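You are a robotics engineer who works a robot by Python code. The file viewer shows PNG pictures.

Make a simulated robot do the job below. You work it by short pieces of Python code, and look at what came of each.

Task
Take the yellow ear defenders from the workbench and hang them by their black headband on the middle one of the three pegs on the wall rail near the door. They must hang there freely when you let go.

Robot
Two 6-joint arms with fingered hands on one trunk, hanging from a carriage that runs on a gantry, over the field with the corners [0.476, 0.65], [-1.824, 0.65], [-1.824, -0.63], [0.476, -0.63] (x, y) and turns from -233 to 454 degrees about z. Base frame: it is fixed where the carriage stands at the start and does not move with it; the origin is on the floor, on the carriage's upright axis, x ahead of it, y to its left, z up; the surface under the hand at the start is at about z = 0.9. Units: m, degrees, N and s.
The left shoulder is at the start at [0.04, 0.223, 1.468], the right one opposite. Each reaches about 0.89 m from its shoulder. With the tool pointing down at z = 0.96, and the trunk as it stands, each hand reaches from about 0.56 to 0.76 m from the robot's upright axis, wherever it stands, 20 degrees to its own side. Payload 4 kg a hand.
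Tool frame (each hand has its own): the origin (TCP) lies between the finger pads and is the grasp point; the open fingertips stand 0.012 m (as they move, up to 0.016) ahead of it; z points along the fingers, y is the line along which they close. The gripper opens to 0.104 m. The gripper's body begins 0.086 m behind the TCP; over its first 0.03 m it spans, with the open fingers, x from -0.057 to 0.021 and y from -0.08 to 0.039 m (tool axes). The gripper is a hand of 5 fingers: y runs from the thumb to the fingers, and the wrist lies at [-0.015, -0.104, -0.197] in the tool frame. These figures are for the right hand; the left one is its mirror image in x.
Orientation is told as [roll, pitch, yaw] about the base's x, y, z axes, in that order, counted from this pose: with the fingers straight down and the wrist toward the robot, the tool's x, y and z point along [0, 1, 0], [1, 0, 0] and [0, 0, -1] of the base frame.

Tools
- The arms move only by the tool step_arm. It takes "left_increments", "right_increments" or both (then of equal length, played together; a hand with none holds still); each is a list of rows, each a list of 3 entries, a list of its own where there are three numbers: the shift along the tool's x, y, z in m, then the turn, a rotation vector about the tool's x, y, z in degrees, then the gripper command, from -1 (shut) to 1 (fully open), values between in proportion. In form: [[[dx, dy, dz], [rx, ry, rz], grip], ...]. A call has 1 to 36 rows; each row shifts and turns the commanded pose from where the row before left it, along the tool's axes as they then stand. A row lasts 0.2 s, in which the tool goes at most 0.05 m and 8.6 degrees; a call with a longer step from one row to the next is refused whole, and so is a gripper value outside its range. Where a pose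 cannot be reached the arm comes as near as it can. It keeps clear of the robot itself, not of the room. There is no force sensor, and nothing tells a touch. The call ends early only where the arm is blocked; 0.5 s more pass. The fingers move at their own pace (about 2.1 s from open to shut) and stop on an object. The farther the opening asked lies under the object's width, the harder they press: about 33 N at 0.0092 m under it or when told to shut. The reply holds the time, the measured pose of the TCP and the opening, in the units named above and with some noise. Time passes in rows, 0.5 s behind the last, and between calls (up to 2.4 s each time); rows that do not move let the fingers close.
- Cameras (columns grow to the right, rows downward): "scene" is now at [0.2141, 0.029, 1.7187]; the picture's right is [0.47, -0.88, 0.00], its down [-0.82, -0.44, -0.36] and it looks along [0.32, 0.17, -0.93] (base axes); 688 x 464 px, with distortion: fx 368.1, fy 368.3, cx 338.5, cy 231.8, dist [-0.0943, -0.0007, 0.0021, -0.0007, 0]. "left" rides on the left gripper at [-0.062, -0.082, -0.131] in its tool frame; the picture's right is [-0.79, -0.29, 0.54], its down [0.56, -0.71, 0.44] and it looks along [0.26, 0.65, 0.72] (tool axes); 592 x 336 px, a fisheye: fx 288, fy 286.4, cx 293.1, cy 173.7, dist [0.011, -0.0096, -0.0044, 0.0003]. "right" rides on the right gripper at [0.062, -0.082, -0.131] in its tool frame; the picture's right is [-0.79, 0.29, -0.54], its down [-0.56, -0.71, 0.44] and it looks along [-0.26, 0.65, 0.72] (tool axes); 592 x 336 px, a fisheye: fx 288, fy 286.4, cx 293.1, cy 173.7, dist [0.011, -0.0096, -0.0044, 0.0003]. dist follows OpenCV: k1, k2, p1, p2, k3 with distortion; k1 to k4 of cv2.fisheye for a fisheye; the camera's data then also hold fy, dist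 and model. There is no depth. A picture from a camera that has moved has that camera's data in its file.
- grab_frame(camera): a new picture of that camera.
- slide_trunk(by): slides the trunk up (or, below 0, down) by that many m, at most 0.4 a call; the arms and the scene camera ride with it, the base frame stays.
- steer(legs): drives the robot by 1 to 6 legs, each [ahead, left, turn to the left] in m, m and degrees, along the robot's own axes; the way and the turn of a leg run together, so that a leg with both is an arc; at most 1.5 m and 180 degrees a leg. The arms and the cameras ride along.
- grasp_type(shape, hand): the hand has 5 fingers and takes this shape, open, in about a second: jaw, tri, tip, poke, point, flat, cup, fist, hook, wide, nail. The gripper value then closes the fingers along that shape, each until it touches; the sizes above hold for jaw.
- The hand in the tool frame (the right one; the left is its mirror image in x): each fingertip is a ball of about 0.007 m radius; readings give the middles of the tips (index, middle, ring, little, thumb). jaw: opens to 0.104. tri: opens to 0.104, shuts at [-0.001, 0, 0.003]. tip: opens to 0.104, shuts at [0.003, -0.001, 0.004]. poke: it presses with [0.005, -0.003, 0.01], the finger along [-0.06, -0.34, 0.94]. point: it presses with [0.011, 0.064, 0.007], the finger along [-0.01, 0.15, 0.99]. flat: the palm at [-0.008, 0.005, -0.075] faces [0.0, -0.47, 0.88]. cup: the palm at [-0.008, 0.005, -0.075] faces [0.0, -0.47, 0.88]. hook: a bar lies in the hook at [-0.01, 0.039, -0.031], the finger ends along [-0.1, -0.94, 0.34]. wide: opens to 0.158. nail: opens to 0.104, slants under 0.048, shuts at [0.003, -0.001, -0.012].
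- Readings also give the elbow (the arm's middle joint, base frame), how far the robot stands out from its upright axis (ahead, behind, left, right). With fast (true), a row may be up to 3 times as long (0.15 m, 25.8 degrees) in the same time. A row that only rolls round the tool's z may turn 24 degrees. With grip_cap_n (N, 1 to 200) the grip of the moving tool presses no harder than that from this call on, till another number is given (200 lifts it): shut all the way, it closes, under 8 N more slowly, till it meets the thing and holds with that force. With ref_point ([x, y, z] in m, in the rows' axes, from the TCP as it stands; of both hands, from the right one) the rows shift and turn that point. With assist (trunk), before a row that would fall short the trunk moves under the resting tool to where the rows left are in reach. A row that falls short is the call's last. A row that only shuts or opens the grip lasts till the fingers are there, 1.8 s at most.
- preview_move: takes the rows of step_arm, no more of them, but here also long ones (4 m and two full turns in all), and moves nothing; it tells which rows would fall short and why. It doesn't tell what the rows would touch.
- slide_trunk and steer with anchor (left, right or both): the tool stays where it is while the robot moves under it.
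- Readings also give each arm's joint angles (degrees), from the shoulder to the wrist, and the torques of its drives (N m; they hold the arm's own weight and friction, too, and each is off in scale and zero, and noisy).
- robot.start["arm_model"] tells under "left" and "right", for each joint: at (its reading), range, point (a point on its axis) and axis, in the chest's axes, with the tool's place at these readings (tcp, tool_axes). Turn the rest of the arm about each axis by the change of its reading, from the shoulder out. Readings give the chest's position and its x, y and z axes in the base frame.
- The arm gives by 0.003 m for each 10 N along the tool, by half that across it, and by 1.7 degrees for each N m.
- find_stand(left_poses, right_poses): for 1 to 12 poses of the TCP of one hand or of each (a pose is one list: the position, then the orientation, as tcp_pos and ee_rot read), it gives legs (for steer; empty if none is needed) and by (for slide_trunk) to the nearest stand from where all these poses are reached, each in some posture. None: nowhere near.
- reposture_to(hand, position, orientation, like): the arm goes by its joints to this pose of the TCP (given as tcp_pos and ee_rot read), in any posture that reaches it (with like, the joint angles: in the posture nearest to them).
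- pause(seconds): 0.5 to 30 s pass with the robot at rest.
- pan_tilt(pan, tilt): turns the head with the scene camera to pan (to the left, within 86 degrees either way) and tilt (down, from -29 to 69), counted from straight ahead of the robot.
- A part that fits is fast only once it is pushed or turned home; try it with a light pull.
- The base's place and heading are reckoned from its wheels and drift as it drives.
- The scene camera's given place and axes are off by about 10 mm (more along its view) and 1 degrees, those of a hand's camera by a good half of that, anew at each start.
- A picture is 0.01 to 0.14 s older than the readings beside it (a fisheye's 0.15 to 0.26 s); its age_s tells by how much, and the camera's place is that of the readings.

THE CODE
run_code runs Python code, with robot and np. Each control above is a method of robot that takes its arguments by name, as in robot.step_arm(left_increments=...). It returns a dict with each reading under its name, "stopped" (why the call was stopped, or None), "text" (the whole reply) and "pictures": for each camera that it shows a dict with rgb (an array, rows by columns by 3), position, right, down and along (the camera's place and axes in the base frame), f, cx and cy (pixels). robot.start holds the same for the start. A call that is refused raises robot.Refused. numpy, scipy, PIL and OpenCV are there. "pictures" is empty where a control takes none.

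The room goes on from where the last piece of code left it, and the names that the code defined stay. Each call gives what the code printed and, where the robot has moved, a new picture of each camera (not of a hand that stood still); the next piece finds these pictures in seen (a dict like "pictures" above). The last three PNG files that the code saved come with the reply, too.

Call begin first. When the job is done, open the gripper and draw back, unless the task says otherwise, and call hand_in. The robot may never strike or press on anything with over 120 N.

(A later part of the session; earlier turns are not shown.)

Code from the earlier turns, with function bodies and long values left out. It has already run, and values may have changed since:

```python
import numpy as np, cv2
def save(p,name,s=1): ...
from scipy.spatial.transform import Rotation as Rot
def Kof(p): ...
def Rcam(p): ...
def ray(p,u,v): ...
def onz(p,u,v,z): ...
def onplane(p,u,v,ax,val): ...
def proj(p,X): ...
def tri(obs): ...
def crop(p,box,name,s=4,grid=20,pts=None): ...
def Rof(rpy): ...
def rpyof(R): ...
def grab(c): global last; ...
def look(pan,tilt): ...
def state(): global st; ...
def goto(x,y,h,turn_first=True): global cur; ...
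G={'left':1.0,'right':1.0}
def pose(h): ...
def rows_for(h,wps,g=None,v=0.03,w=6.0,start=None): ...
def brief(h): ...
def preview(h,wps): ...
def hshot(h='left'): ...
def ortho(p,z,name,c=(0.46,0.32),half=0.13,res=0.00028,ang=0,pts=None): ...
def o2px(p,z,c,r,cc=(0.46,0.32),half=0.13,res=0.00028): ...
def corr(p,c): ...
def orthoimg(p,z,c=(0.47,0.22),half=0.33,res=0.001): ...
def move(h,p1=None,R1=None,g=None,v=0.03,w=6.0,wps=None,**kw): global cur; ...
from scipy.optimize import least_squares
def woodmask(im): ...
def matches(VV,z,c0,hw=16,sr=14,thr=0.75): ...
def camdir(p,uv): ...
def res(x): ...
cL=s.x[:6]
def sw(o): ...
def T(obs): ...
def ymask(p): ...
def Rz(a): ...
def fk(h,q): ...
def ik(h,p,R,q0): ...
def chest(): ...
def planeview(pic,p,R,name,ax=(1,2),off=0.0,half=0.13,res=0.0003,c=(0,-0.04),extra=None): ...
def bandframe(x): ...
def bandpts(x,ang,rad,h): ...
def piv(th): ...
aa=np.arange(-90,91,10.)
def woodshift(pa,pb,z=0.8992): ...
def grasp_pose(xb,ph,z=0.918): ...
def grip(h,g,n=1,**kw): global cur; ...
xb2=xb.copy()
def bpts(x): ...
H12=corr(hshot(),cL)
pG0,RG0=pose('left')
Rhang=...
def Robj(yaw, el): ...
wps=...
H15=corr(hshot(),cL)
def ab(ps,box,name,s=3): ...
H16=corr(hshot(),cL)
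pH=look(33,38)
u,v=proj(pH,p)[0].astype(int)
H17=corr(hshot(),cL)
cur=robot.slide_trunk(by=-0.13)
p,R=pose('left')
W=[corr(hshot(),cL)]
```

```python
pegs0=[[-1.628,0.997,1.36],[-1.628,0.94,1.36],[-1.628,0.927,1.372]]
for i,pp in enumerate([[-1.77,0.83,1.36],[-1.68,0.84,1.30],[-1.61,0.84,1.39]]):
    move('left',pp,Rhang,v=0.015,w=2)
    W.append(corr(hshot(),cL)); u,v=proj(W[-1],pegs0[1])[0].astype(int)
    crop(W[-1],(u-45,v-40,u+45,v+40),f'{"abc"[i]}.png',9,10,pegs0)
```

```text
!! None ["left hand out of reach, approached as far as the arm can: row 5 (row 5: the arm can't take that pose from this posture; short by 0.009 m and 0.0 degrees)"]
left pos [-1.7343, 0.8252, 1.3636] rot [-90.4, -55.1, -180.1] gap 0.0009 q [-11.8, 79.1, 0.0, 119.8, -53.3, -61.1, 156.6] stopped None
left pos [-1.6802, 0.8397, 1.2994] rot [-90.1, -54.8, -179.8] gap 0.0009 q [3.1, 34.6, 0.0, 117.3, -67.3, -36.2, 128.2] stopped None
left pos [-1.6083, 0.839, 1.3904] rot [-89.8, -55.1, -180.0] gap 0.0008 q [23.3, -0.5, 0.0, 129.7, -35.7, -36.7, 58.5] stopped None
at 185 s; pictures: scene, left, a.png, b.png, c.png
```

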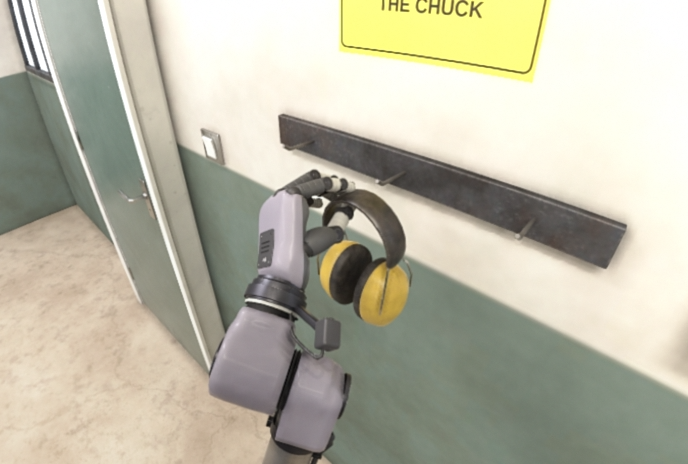

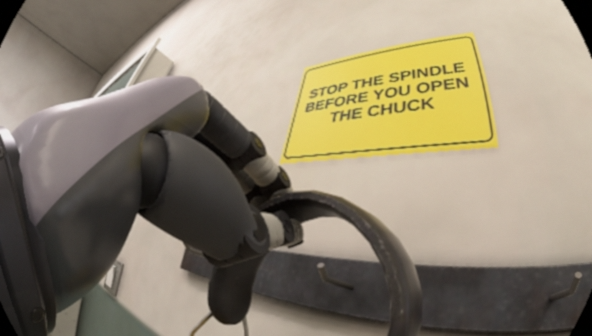

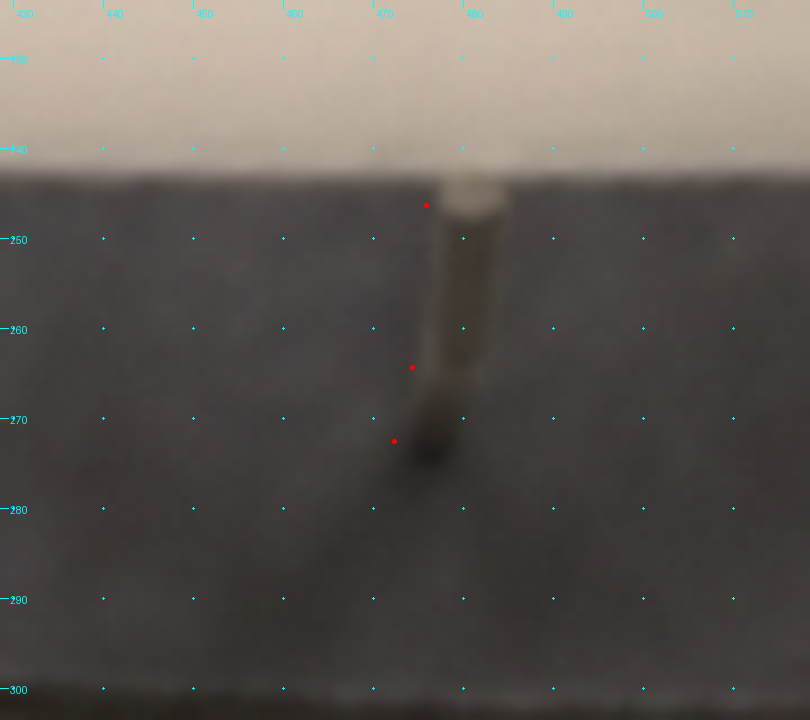

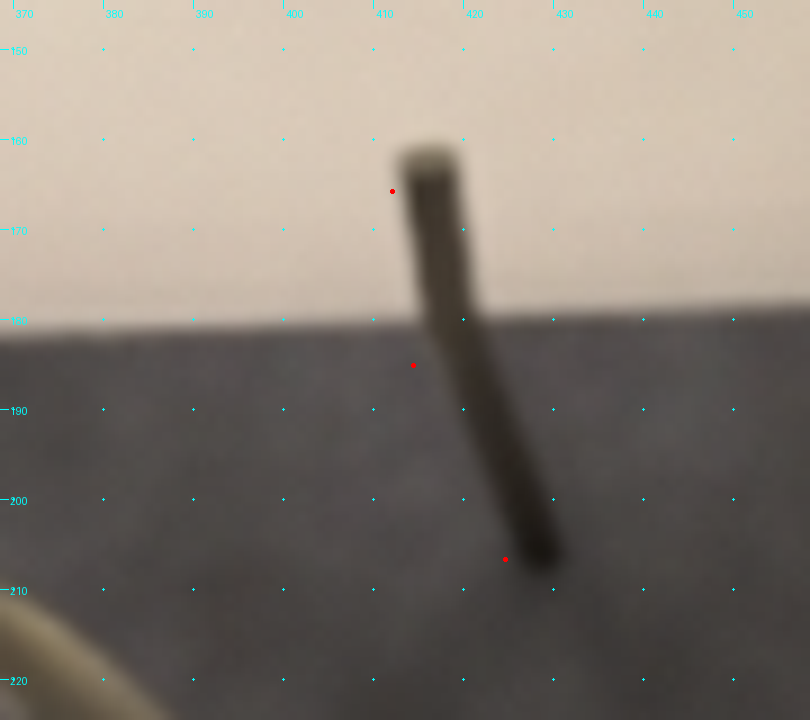

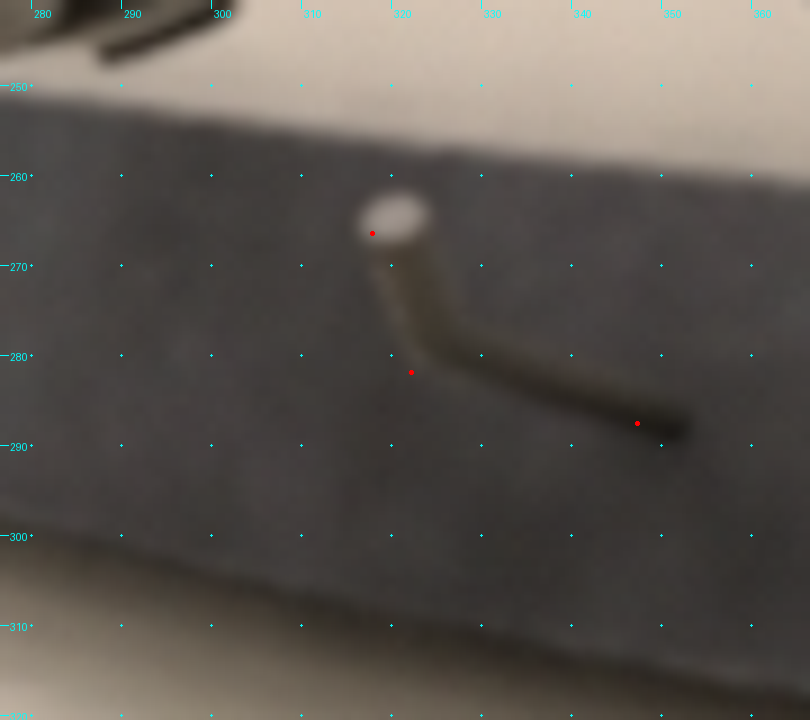

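```python
tip,e1=tri([(W[0],414.3,252.3),(W[1],481,245.5),(W[2],416,162.2),(W[3],320.3,264.6)])
bend,e2=tri([(W[1],478.8,263),(W[2],418.7,181),(W[3],324.5,279)])
root,e3=tri([(W[0],424.5,278),(W[1],476.3,273.3),(W[2],428.7,206),(W[3],351.5,288.2)])
print(tip,e1,bend,e2,root,e3)
print('wall',tri([(W[0],333,155),(W[3],281,165.5)]),tri([(W[0],548,140),(W[3],498,148)]))
pK=grab('scene')
crop(pK,(300,160,430,335),'a.png',6,10,[tip,bend,root])
# band in tool frame as grasped
xT_c=RG0.T@(xb2[:3]-pG0); FT=RG0.T@np.array(bandframe(xb2)).T
print(xT_c,FT)
p,R=pose('left')
def inhand(c,F,ang,rad,h):
    a=np.radians(np.array(ang))[:,None]; return c+rad*(np.cos(a)*F[:,0]+np.sin(a)*F[:,1])+h*F[:,2]
PT=np.vstack([inhand(xT_c,FT,aa,0.054,0.015),inhand(xT_c,FT,aa,0.049,-0.015)])
crop(W[2],(180,150,450,336),'b.png',4,20,None)
crop(W[3],(180,150,450,336),'c.png',4,0,p+PT@R.T)
```

```text
[-1.624  0.923  1.373] [array([1.1, 0.2]), array([-0.3, -1.3]), array([-0.5,  0.4]), array([-0.4,  0.6])] [-1.624  0.937  1.362] [array([ 0.4, -1.5]), array([-0.6,  0.4]), array([0.1, 1.1])] [-1.624  0.997  1.36 ] [array([ 1. , -0.4]), array([-0. , -0.4]), array([-0.2,  0.8]), array([-0.7,  0.1])]
wall (array([-1.767,  1.008,  1.517]), [array([0.2, 0.9]), array([-0.2, -0.9])]) (array([-1.474,  1.01 ,  1.52 ]), [array([0. , 0.2]), array([-0. , -0.2])])
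[-0.002 -0.053 -0.   ] [[-0.575  0.818  0.005]
 [ 0.818  0.575  0.003]
 [-0.001  0.006 -1.   ]]
at 185 s; pictures: a.png, b.png, c.png
```

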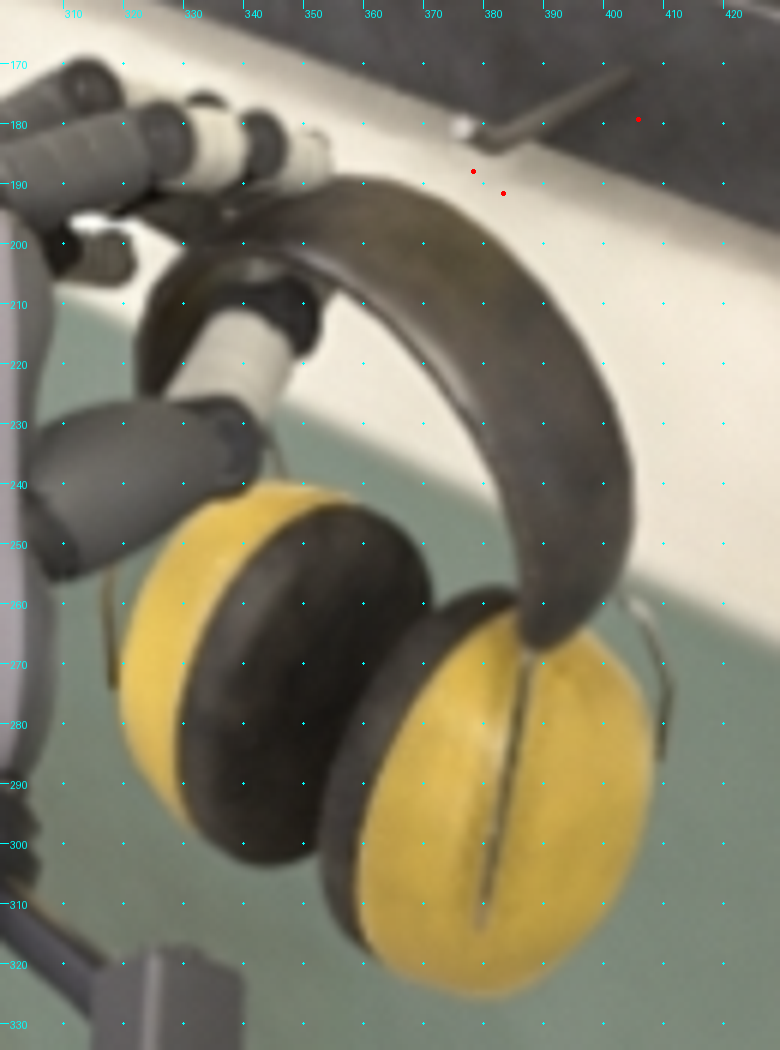

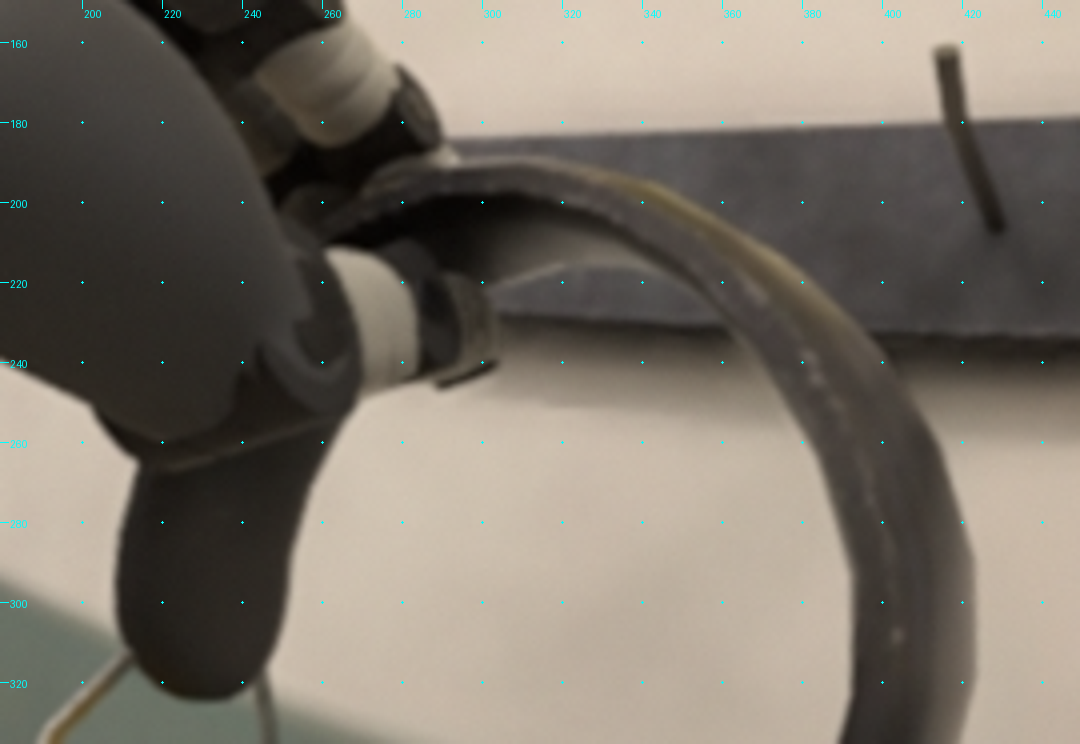

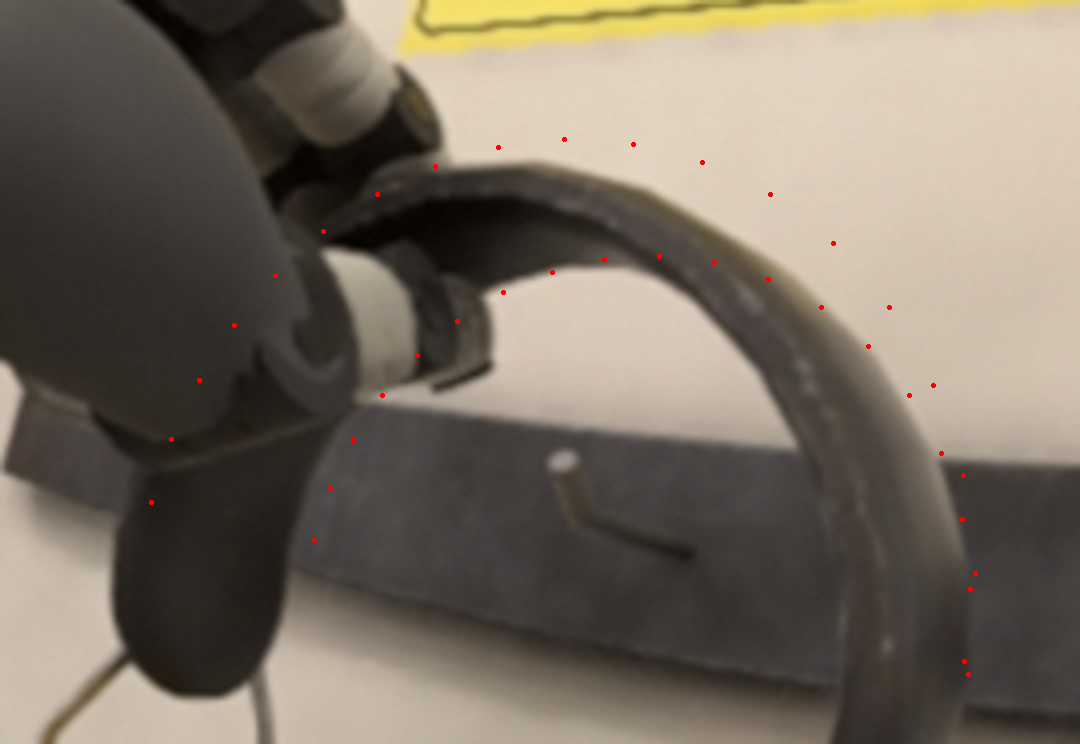

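```python
p,R=pose('left'); tipsW=p+np.array(cur['left_fingertips'])@R.T
X3=np.array([tip,bend,root,tipsW[0]]); U3=np.array([[376.5,180.7],[381.5,183.3],[404,171.8],[349.5,186.5]])
print(proj(pK,X3))
def f(c): return np.r_[((proj(corr(pK,c),X3)-U3)*np.array([1,1,1,0.4])[:,None]).ravel(),c[:3]/0.017*0.7,c[3:]/0.01*0.7]
s=least_squares(f,np.zeros(6)); cS=s.x; print(np.degrees(cS[:3]),cS[3:],s.fun[:8])
pKc=corr(pK,cS)
x0=np.array([0.4785,0.288,0.925,np.radians(-51.4),np.radians(10)]); F0=np.array(bandframe(x0)).T
wn=F0.T@(np.array([0.3885,0.3113,0.9727])-x0[:3]); wf=F0.T@(np.array([0.4763,0.3815,0.9707])-x0[:3]); cup0=F0.T@(np.array([0.4244,0.3544,0.939])-x0[:3]); print(wn,wf,cup0)
wv,wu,wh=(wn[0]+wf[0])/2,0.0562,(wn[2]+wf[2])/2
WO=np.array([[wv,-wu,wh],[wv,-wu,-wh],[wv,wu,wh]]); WU=np.array([[379.5,314.5],[409.7,286],[318,274]])
def objpose(x):
    Q=Rot.from_rotvec(x[:3]).as_matrix(); return Q@xT_c+x[3:6],Q@FT
def f(x):
    c,F=objpose(x); return np.r_[(proj(pKc,p+(c+WO@F.T)@R.T)-WU).ravel(),x[3:]/0.002,x[:3]/0.3]
s=least_squares(f,np.zeros(6)); print(np.degrees(s.x[:3]),s.x[3:],s.fun[:6])
cT,FT2=objpose(s.x); print('world axes v,u,n',(R@FT2).T,'centre',R@cT)
PT=np.vstack([inhand(cT,FT2,aa,0.053,0.015),inhand(cT,FT2,aa,0.049,-0.015),cT+WO@FT2.T])
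crop(pKc,(300,160,430,335),'a.png',6,0,np.vstack([p+PT@R.T,X3]))
crop(W[3],(180,150,450,336),'c.png',4,0,p+PT@R.T)
```

```text
[[378.44  188.13 ]
 [383.369 191.722]
 [405.915 179.373]
 [351.829 197.382]]
[-0.348  0.138 -0.074] [ 0.002  0.009 -0.001] [-0.013 -0.714 -0.065  0.439  0.054  0.033  0.083  0.68 ]
[-0.082 -0.056  0.034] [-0.081  0.057  0.032] [-0.087 -0.001 -0.001]
[-0.658 -1.735 -0.044] [ 0.001  0.    -0.001] [ 0.553 -0.1    0.245  0.596 -0.458 -0.663]
world axes v,u,n [[ 0.003 -0.026  1.   ]
 [-1.     0.021  0.003]
 [-0.022 -0.999 -0.025]] centre [ 0.031 -0.001 -0.043]
at 185 s; pictures: a.png, c.png
```

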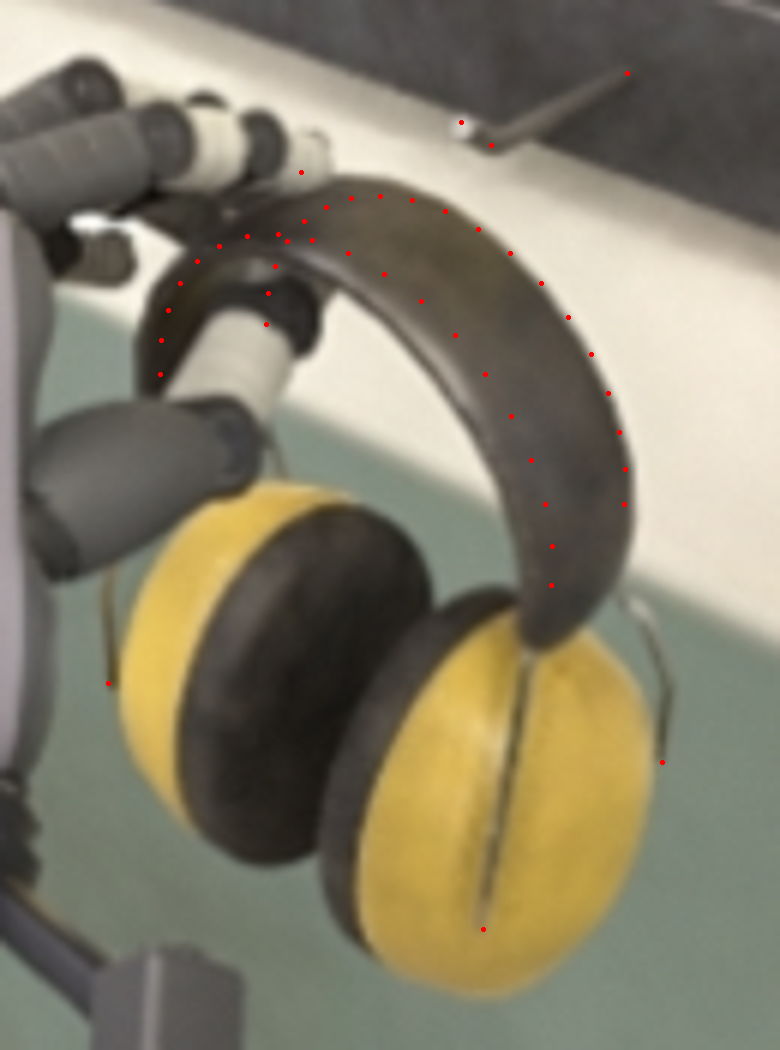

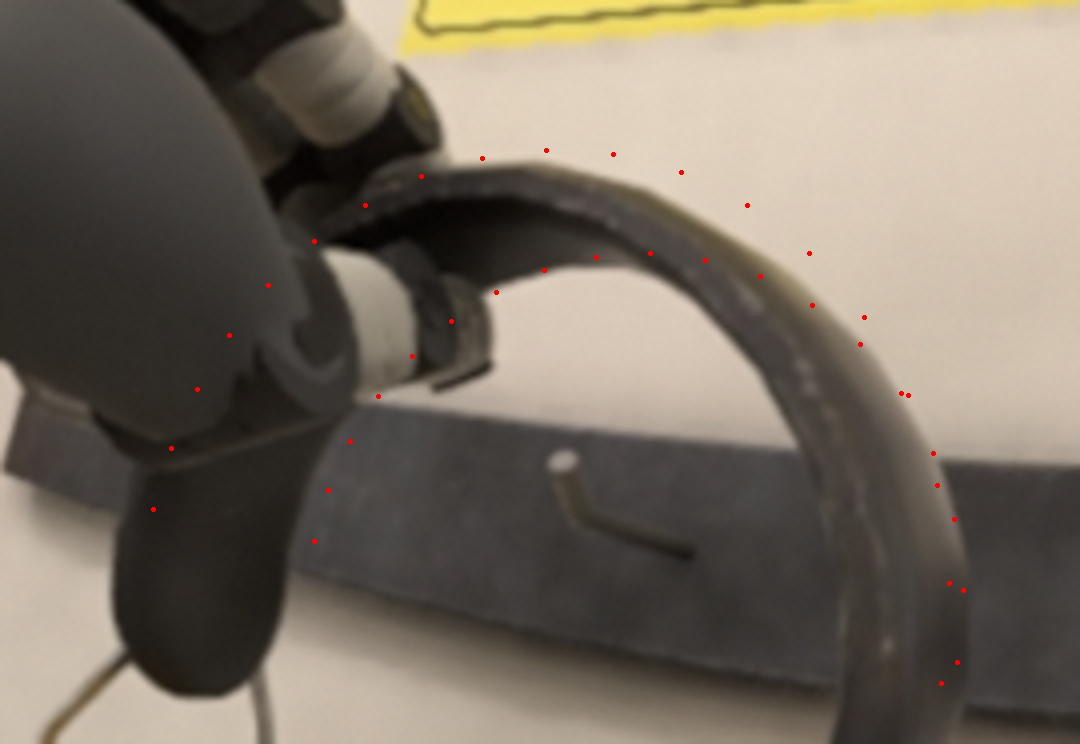

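```python
for nm,a,b in [('thumb big joint',(256,240),(336,233)),('thumb last joint',(286,226),(349,211))]:
    X,e=tri([(W[3],*a),(pKc,*b)]); print(nm,R.T@(X-p),e)
preview('left',[([-1.662,0.885,1.381],Rhang),([-1.662,0.961,1.381],Rhang),([-1.655,0.961,1.355],Rhang)])
move('left',wps=[([-1.662,0.86,1.381],Rhang),([-1.662,0.885,1.381],Rhang)],v=0.01,w=2)
def check(box_h=(220,150,440,320)):
    global Hc,Sc
    Hc=corr(hshot(),cL); Sc=corr(grab('scene'),cS)
    p,R=pose('left')
    crop(Hc,box_h,'a.png',5,0,[tip,bend,root])
    u,v=proj(Sc,p)[0].astype(int)
    crop(Sc,(u-50,v-35,u+75,v+125),'b.png',6,0,[tip,bend,root])
    print('tip rel',tip-p,'tool',R.T@(tip-p))
check()
```

```text
thumb big joint [-0.006 -0.033 -0.044] [array([-4.2, -1. ]), array([ 1.4, -0. ])]
thumb last joint [-0.008 -0.018 -0.015] [array([-0.1, -0. ]), array([0., 0.])]
5 every row is in reach
left fingertips at the last pose, as now bent (base frame): [[-1.656, 0.965, 1.363], [-1.669, 0.965, 1.355], [-1.681, 0.962, 1.343], [-1.695, 0.95, 1.332], [-1.65, 0.965, 1.345]]
left pos [-1.6636, 0.8873, 1.3802] rot [-89.8, -55.0, -179.9] gap 0.0008 q [23.7, 18.2, 0.0, 116.5, -42.9, -33.2, 86.4] stopped None
tip rel [ 0.039  0.036 -0.007] tool [-0.028 -0.028  0.036]
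at 188 s; pictures: scene, left, a.png, b.png
```

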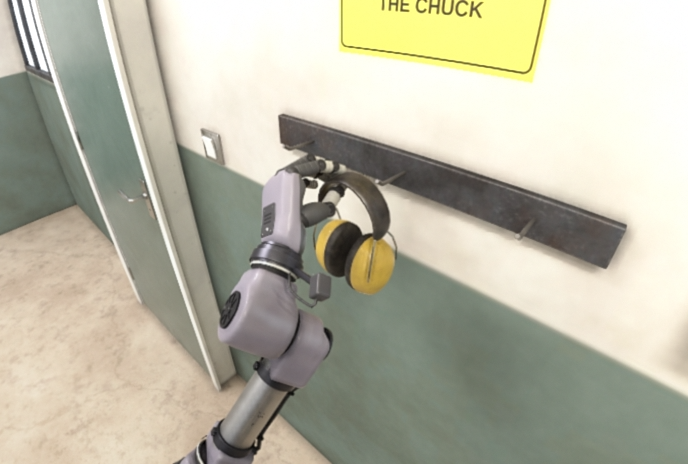

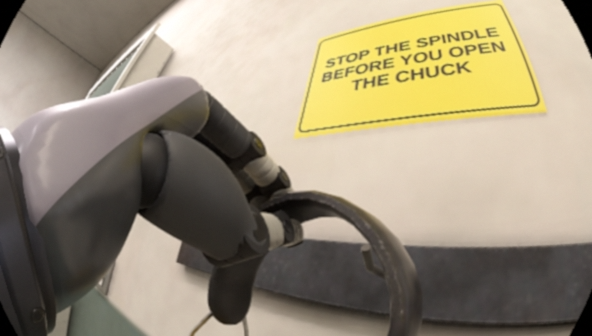

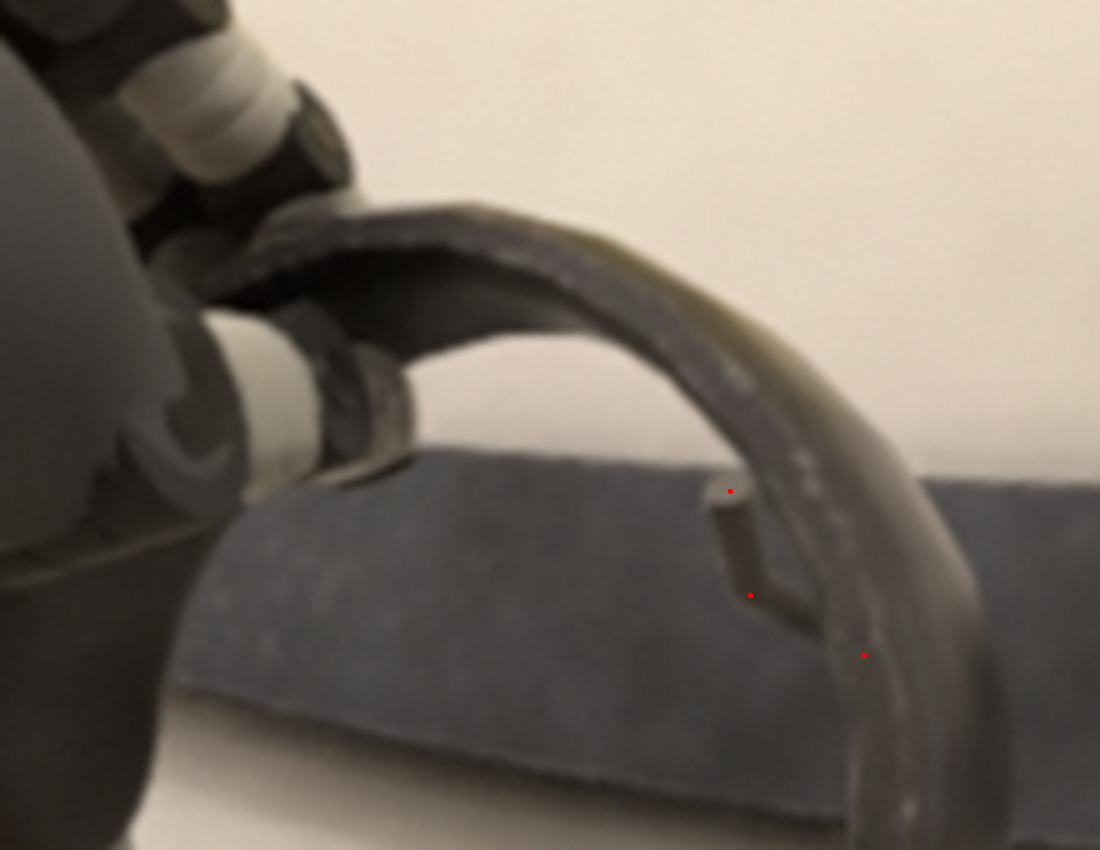

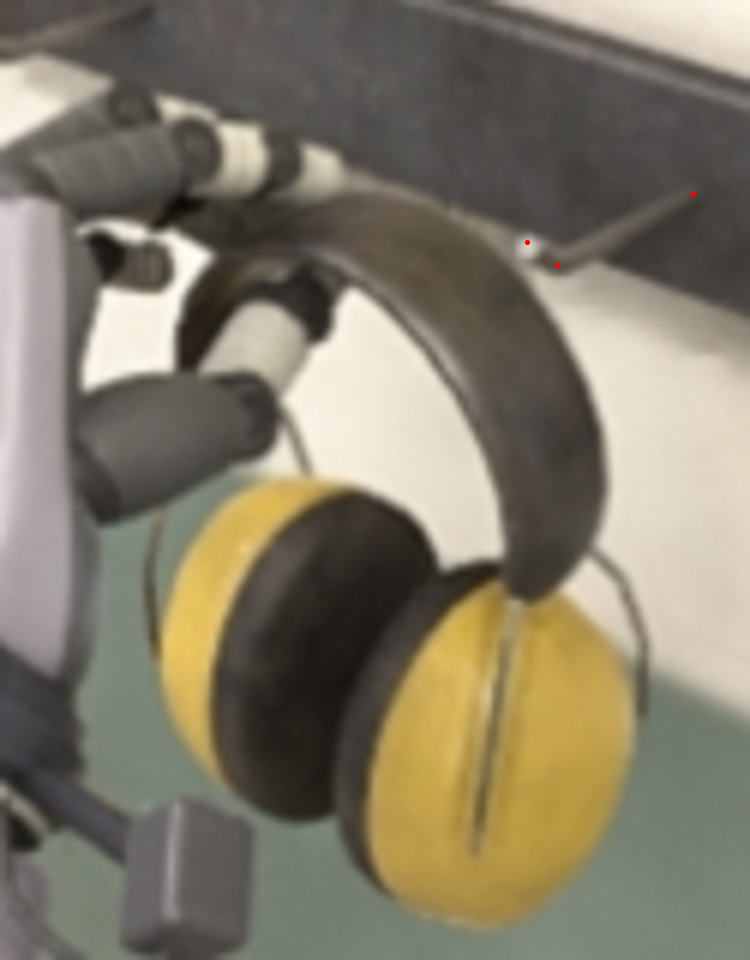

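```python
p,R=pose('left')
for uv in [(285,200.5),(300,199),(320,202),(340,214),(355,226),(370,245),(385,272)]:
    print(uv,[ (onplane(Hc,*uv,1,p[1]+d)-p) for d in (-0.014,-0.018)])
for uv in [(305,221.5),(320,216.5),(338,216)]:
    print('far',uv,[ (onplane(Hc,*uv,1,p[1]+d)-p) for d in (0.012,0.016)])
# near edge by stereo: closest approach of hand-camera rays to head-camera edge curve
u0,v0=proj(Sc,p)[0].astype(int)-[50,35]
edge=np.array([(250,247),(300,247),(350,268),(400,312),(450,380),(485,450),(503,520)])/6+[u0,v0]-0.5
ee=np.vstack([np.linspace(edge[i],edge[i+1],30) for i in range(len(edge)-1)])
for uv in [(300,199),(320,202),(340,214),(355,226),(370,245)]:
    o,d=ray(Hc,*uv); X=o+np.linspace(0.11,0.18,200)[:,None]*d
    D=np.linalg.norm(proj(Sc,X)[:,None]-ee[None],axis=2).min(1); print(uv,X[D.argmin()]-p,D.min().round(2))
```

```text
(285, 200.5) [array([ 0.011, -0.014,  0.005]), array([ 0.014, -0.018,  0.003])]
(300, 199) [array([ 0.02 , -0.014,  0.006]), array([ 0.023, -0.018,  0.004])]
(320, 202) [array([ 0.032, -0.014,  0.004]), array([ 0.034, -0.018,  0.003])]
(340, 214) [array([ 0.044, -0.014, -0.002]), array([ 0.046, -0.018, -0.003])]
(355, 226) [array([ 0.052, -0.014, -0.007]), array([ 0.054, -0.018, -0.008])]
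(370, 245) [array([ 0.06 , -0.014, -0.015]), array([ 0.062, -0.018, -0.016])]
(385, 272) [array([ 0.068, -0.014, -0.026]), array([ 0.07 , -0.018, -0.026])]
far (305, 221.5) [array([0.008, 0.012, 0.001]), array([0.006, 0.016, 0.002])]
far (320, 216.5) [array([0.018, 0.012, 0.005]), array([0.015, 0.016, 0.006])]
far (338, 216) [array([0.029, 0.012, 0.005]), array([0.027, 0.016, 0.006])]
(300, 199) [ 0.023 -0.018  0.004] 0.14
(320, 202) [ 0.035 -0.019  0.003] 0.04
(340, 214) [ 0.046 -0.018 -0.003] 0.12
(355, 226) [ 0.054 -0.019 -0.008] 0.09
(370, 245) [ 0.062 -0.019 -0.016] 0.17
at 188 s; pictures: none, as the robot has not moved
```

```python
move('left',wps=[([-1.660,0.895,1.382],Rhang),([-1.660,0.92,1.382],Rhang)],v=0.006,w=2)
Hc=corr(hshot(),cL); crop(Hc,(220,150,440,320),'c.png',5,0,[tip,bend,root])
p,R=pose('left'); print(tip-p)
move('left',[-1.660,0.949,1.382],Rhang,v=0.006,w=2)
check()
```

```text
left pos [-1.6604, 0.9193, 1.383] rot [-89.7, -55.1, 179.4] gap 0.0008 q [28.2, 15.1, 0.0, 109.7, -44.5, -29.4, 85.9] stopped None
[ 0.036  0.004 -0.01 ]
left pos [-1.6607, 0.948, 1.3813] rot [-90.4, -54.8, -179.5] gap 0.0009 q [31.6, 14.0, 0.0, 102.2, -51.2, -26.0, 92.3] stopped None
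tip rel [ 0.036 -0.025 -0.008] tool [-0.025 -0.028 -0.025]
at 192 s; pictures: scene, left, c.png, a.png, b.png
```

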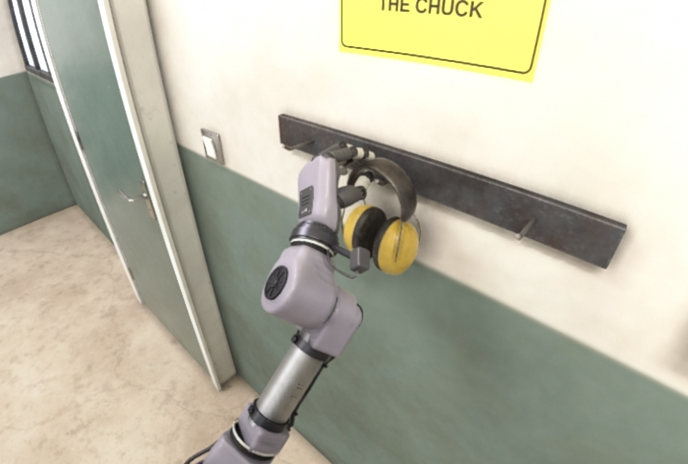

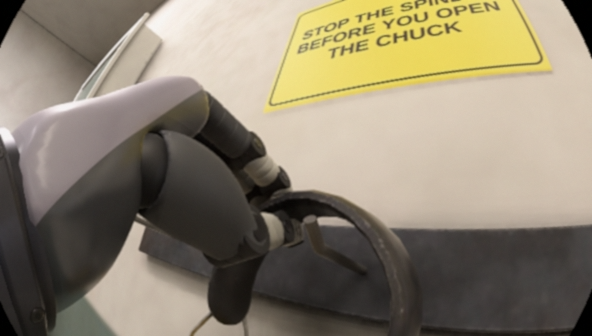

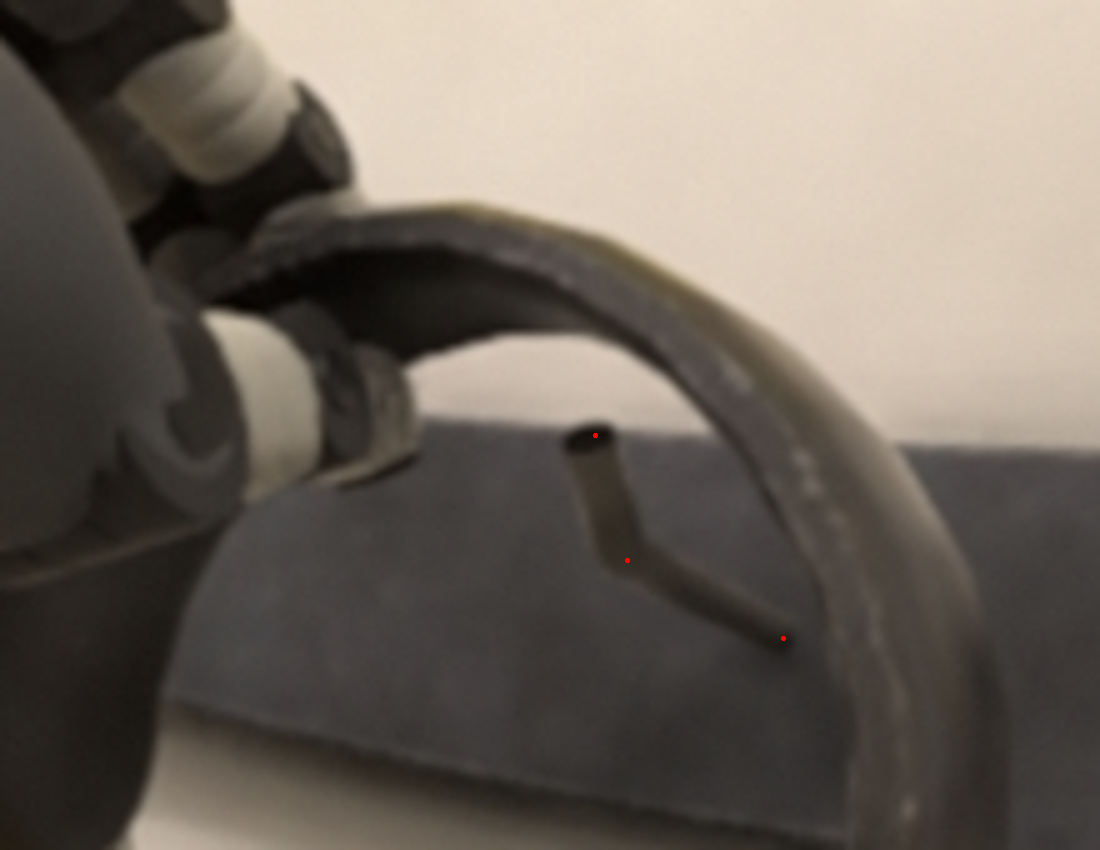

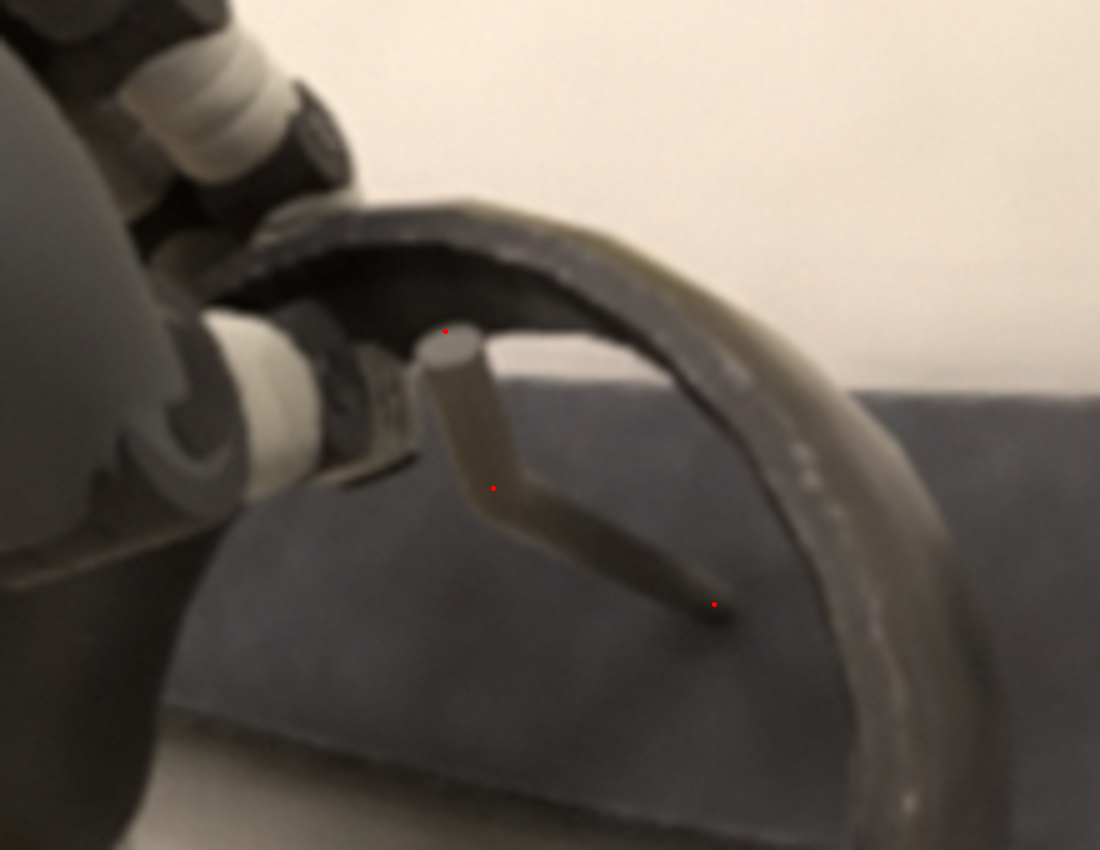

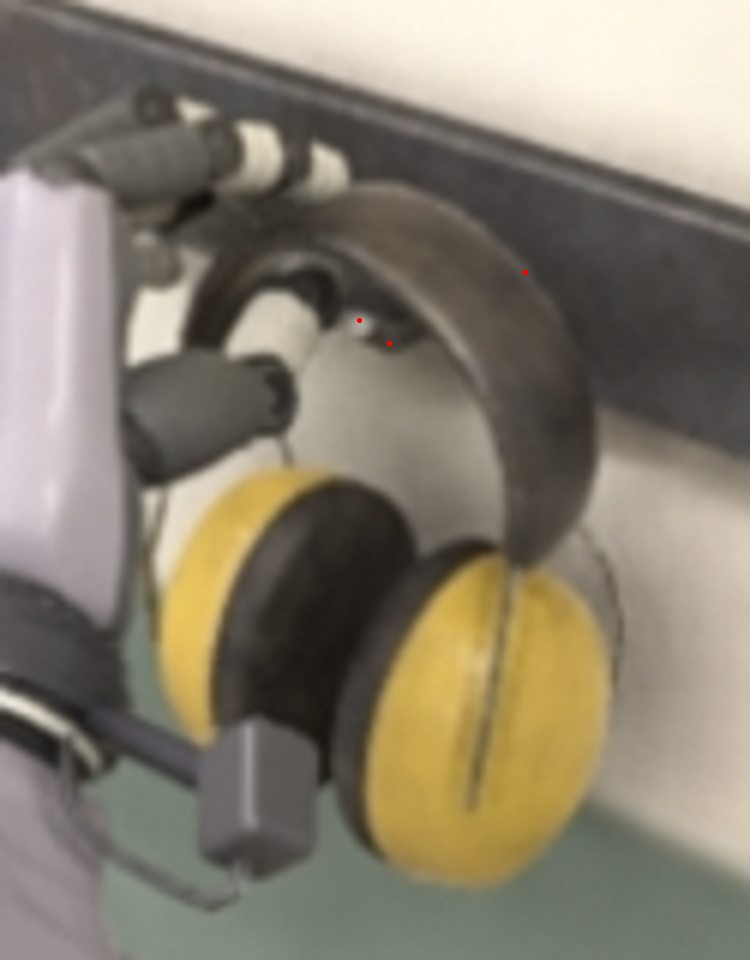

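```python
move('left',wps=[([-1.659,0.958,1.376],Rhang),([-1.654,0.962,1.363],Rhang)],v=0.004,w=2)
check()
```

```text
left pos [-1.6538, 0.9617, 1.3645] rot [-89.9, -55.2, 179.8] gap 0.0009 q [31.1, 13.4, 0.0, 98.1, -59.2, -23.2, 100.3] stopped None
tip rel [ 0.029 -0.038  0.008] tool [-0.029 -0.01  -0.038]
at 194 s; pictures: scene, left, a.png, b.png
```

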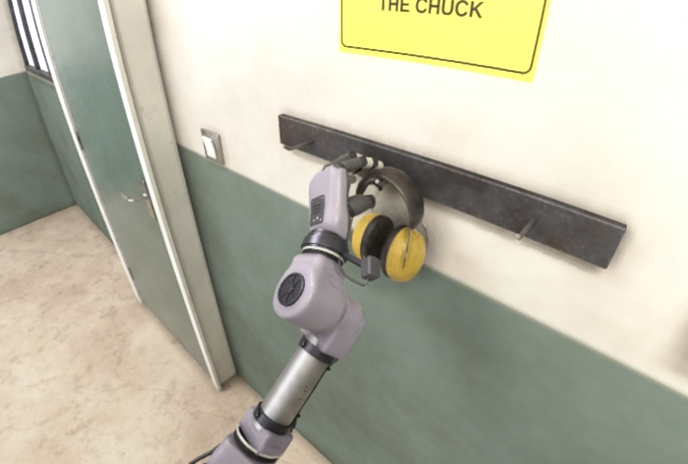

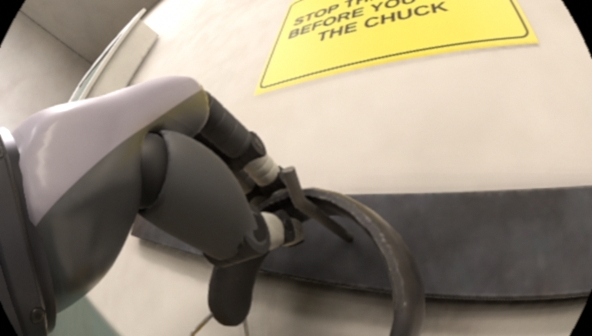

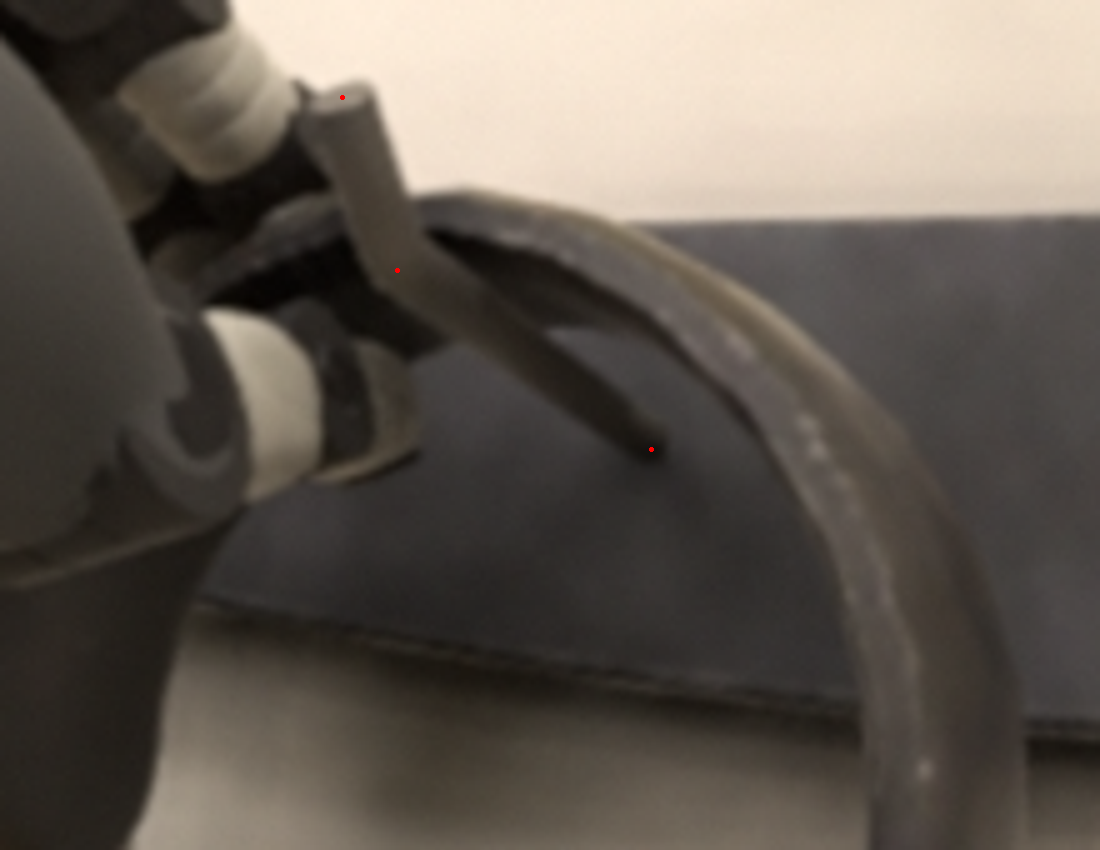

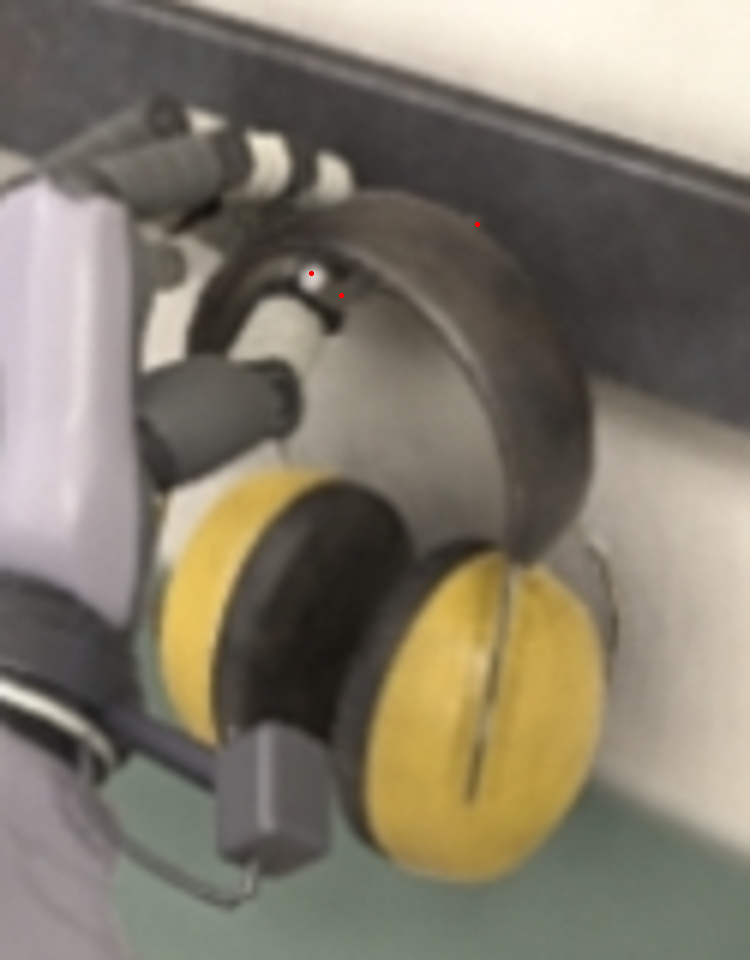

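```python
p,R=pose('left')
move('left',p+[0,0,-0.001],R,v=0.004)
rows=[[[0,0,0],[0,0,0],float(g)] for g in np.linspace(-0.95,-0.35,13)]
cur=robot.step_arm(left_increments=rows); G['left']=-0.35; brief('left')
cur=robot.pause(seconds=1.5)
check()
```

```text
left pos [-1.6544, 0.9623, 1.363] rot [-89.8, -55.1, 179.8] gap 0.0009 q [31.0, 13.4, 0.0, 98.0, -59.4, -23.1, 100.7] stopped None
left pos [-1.6545, 0.9623, 1.3632] rot [-89.8, -55.1, 179.9] gap 0.0333 q [31.0, 13.4, 0.0, 98.0, -59.6, -23.1, 100.8] stopped None
tip rel [ 0.03  -0.039  0.01 ] tool [-0.03  -0.009 -0.039]
at 200 s; pictures: scene, left, a.png, b.png
```

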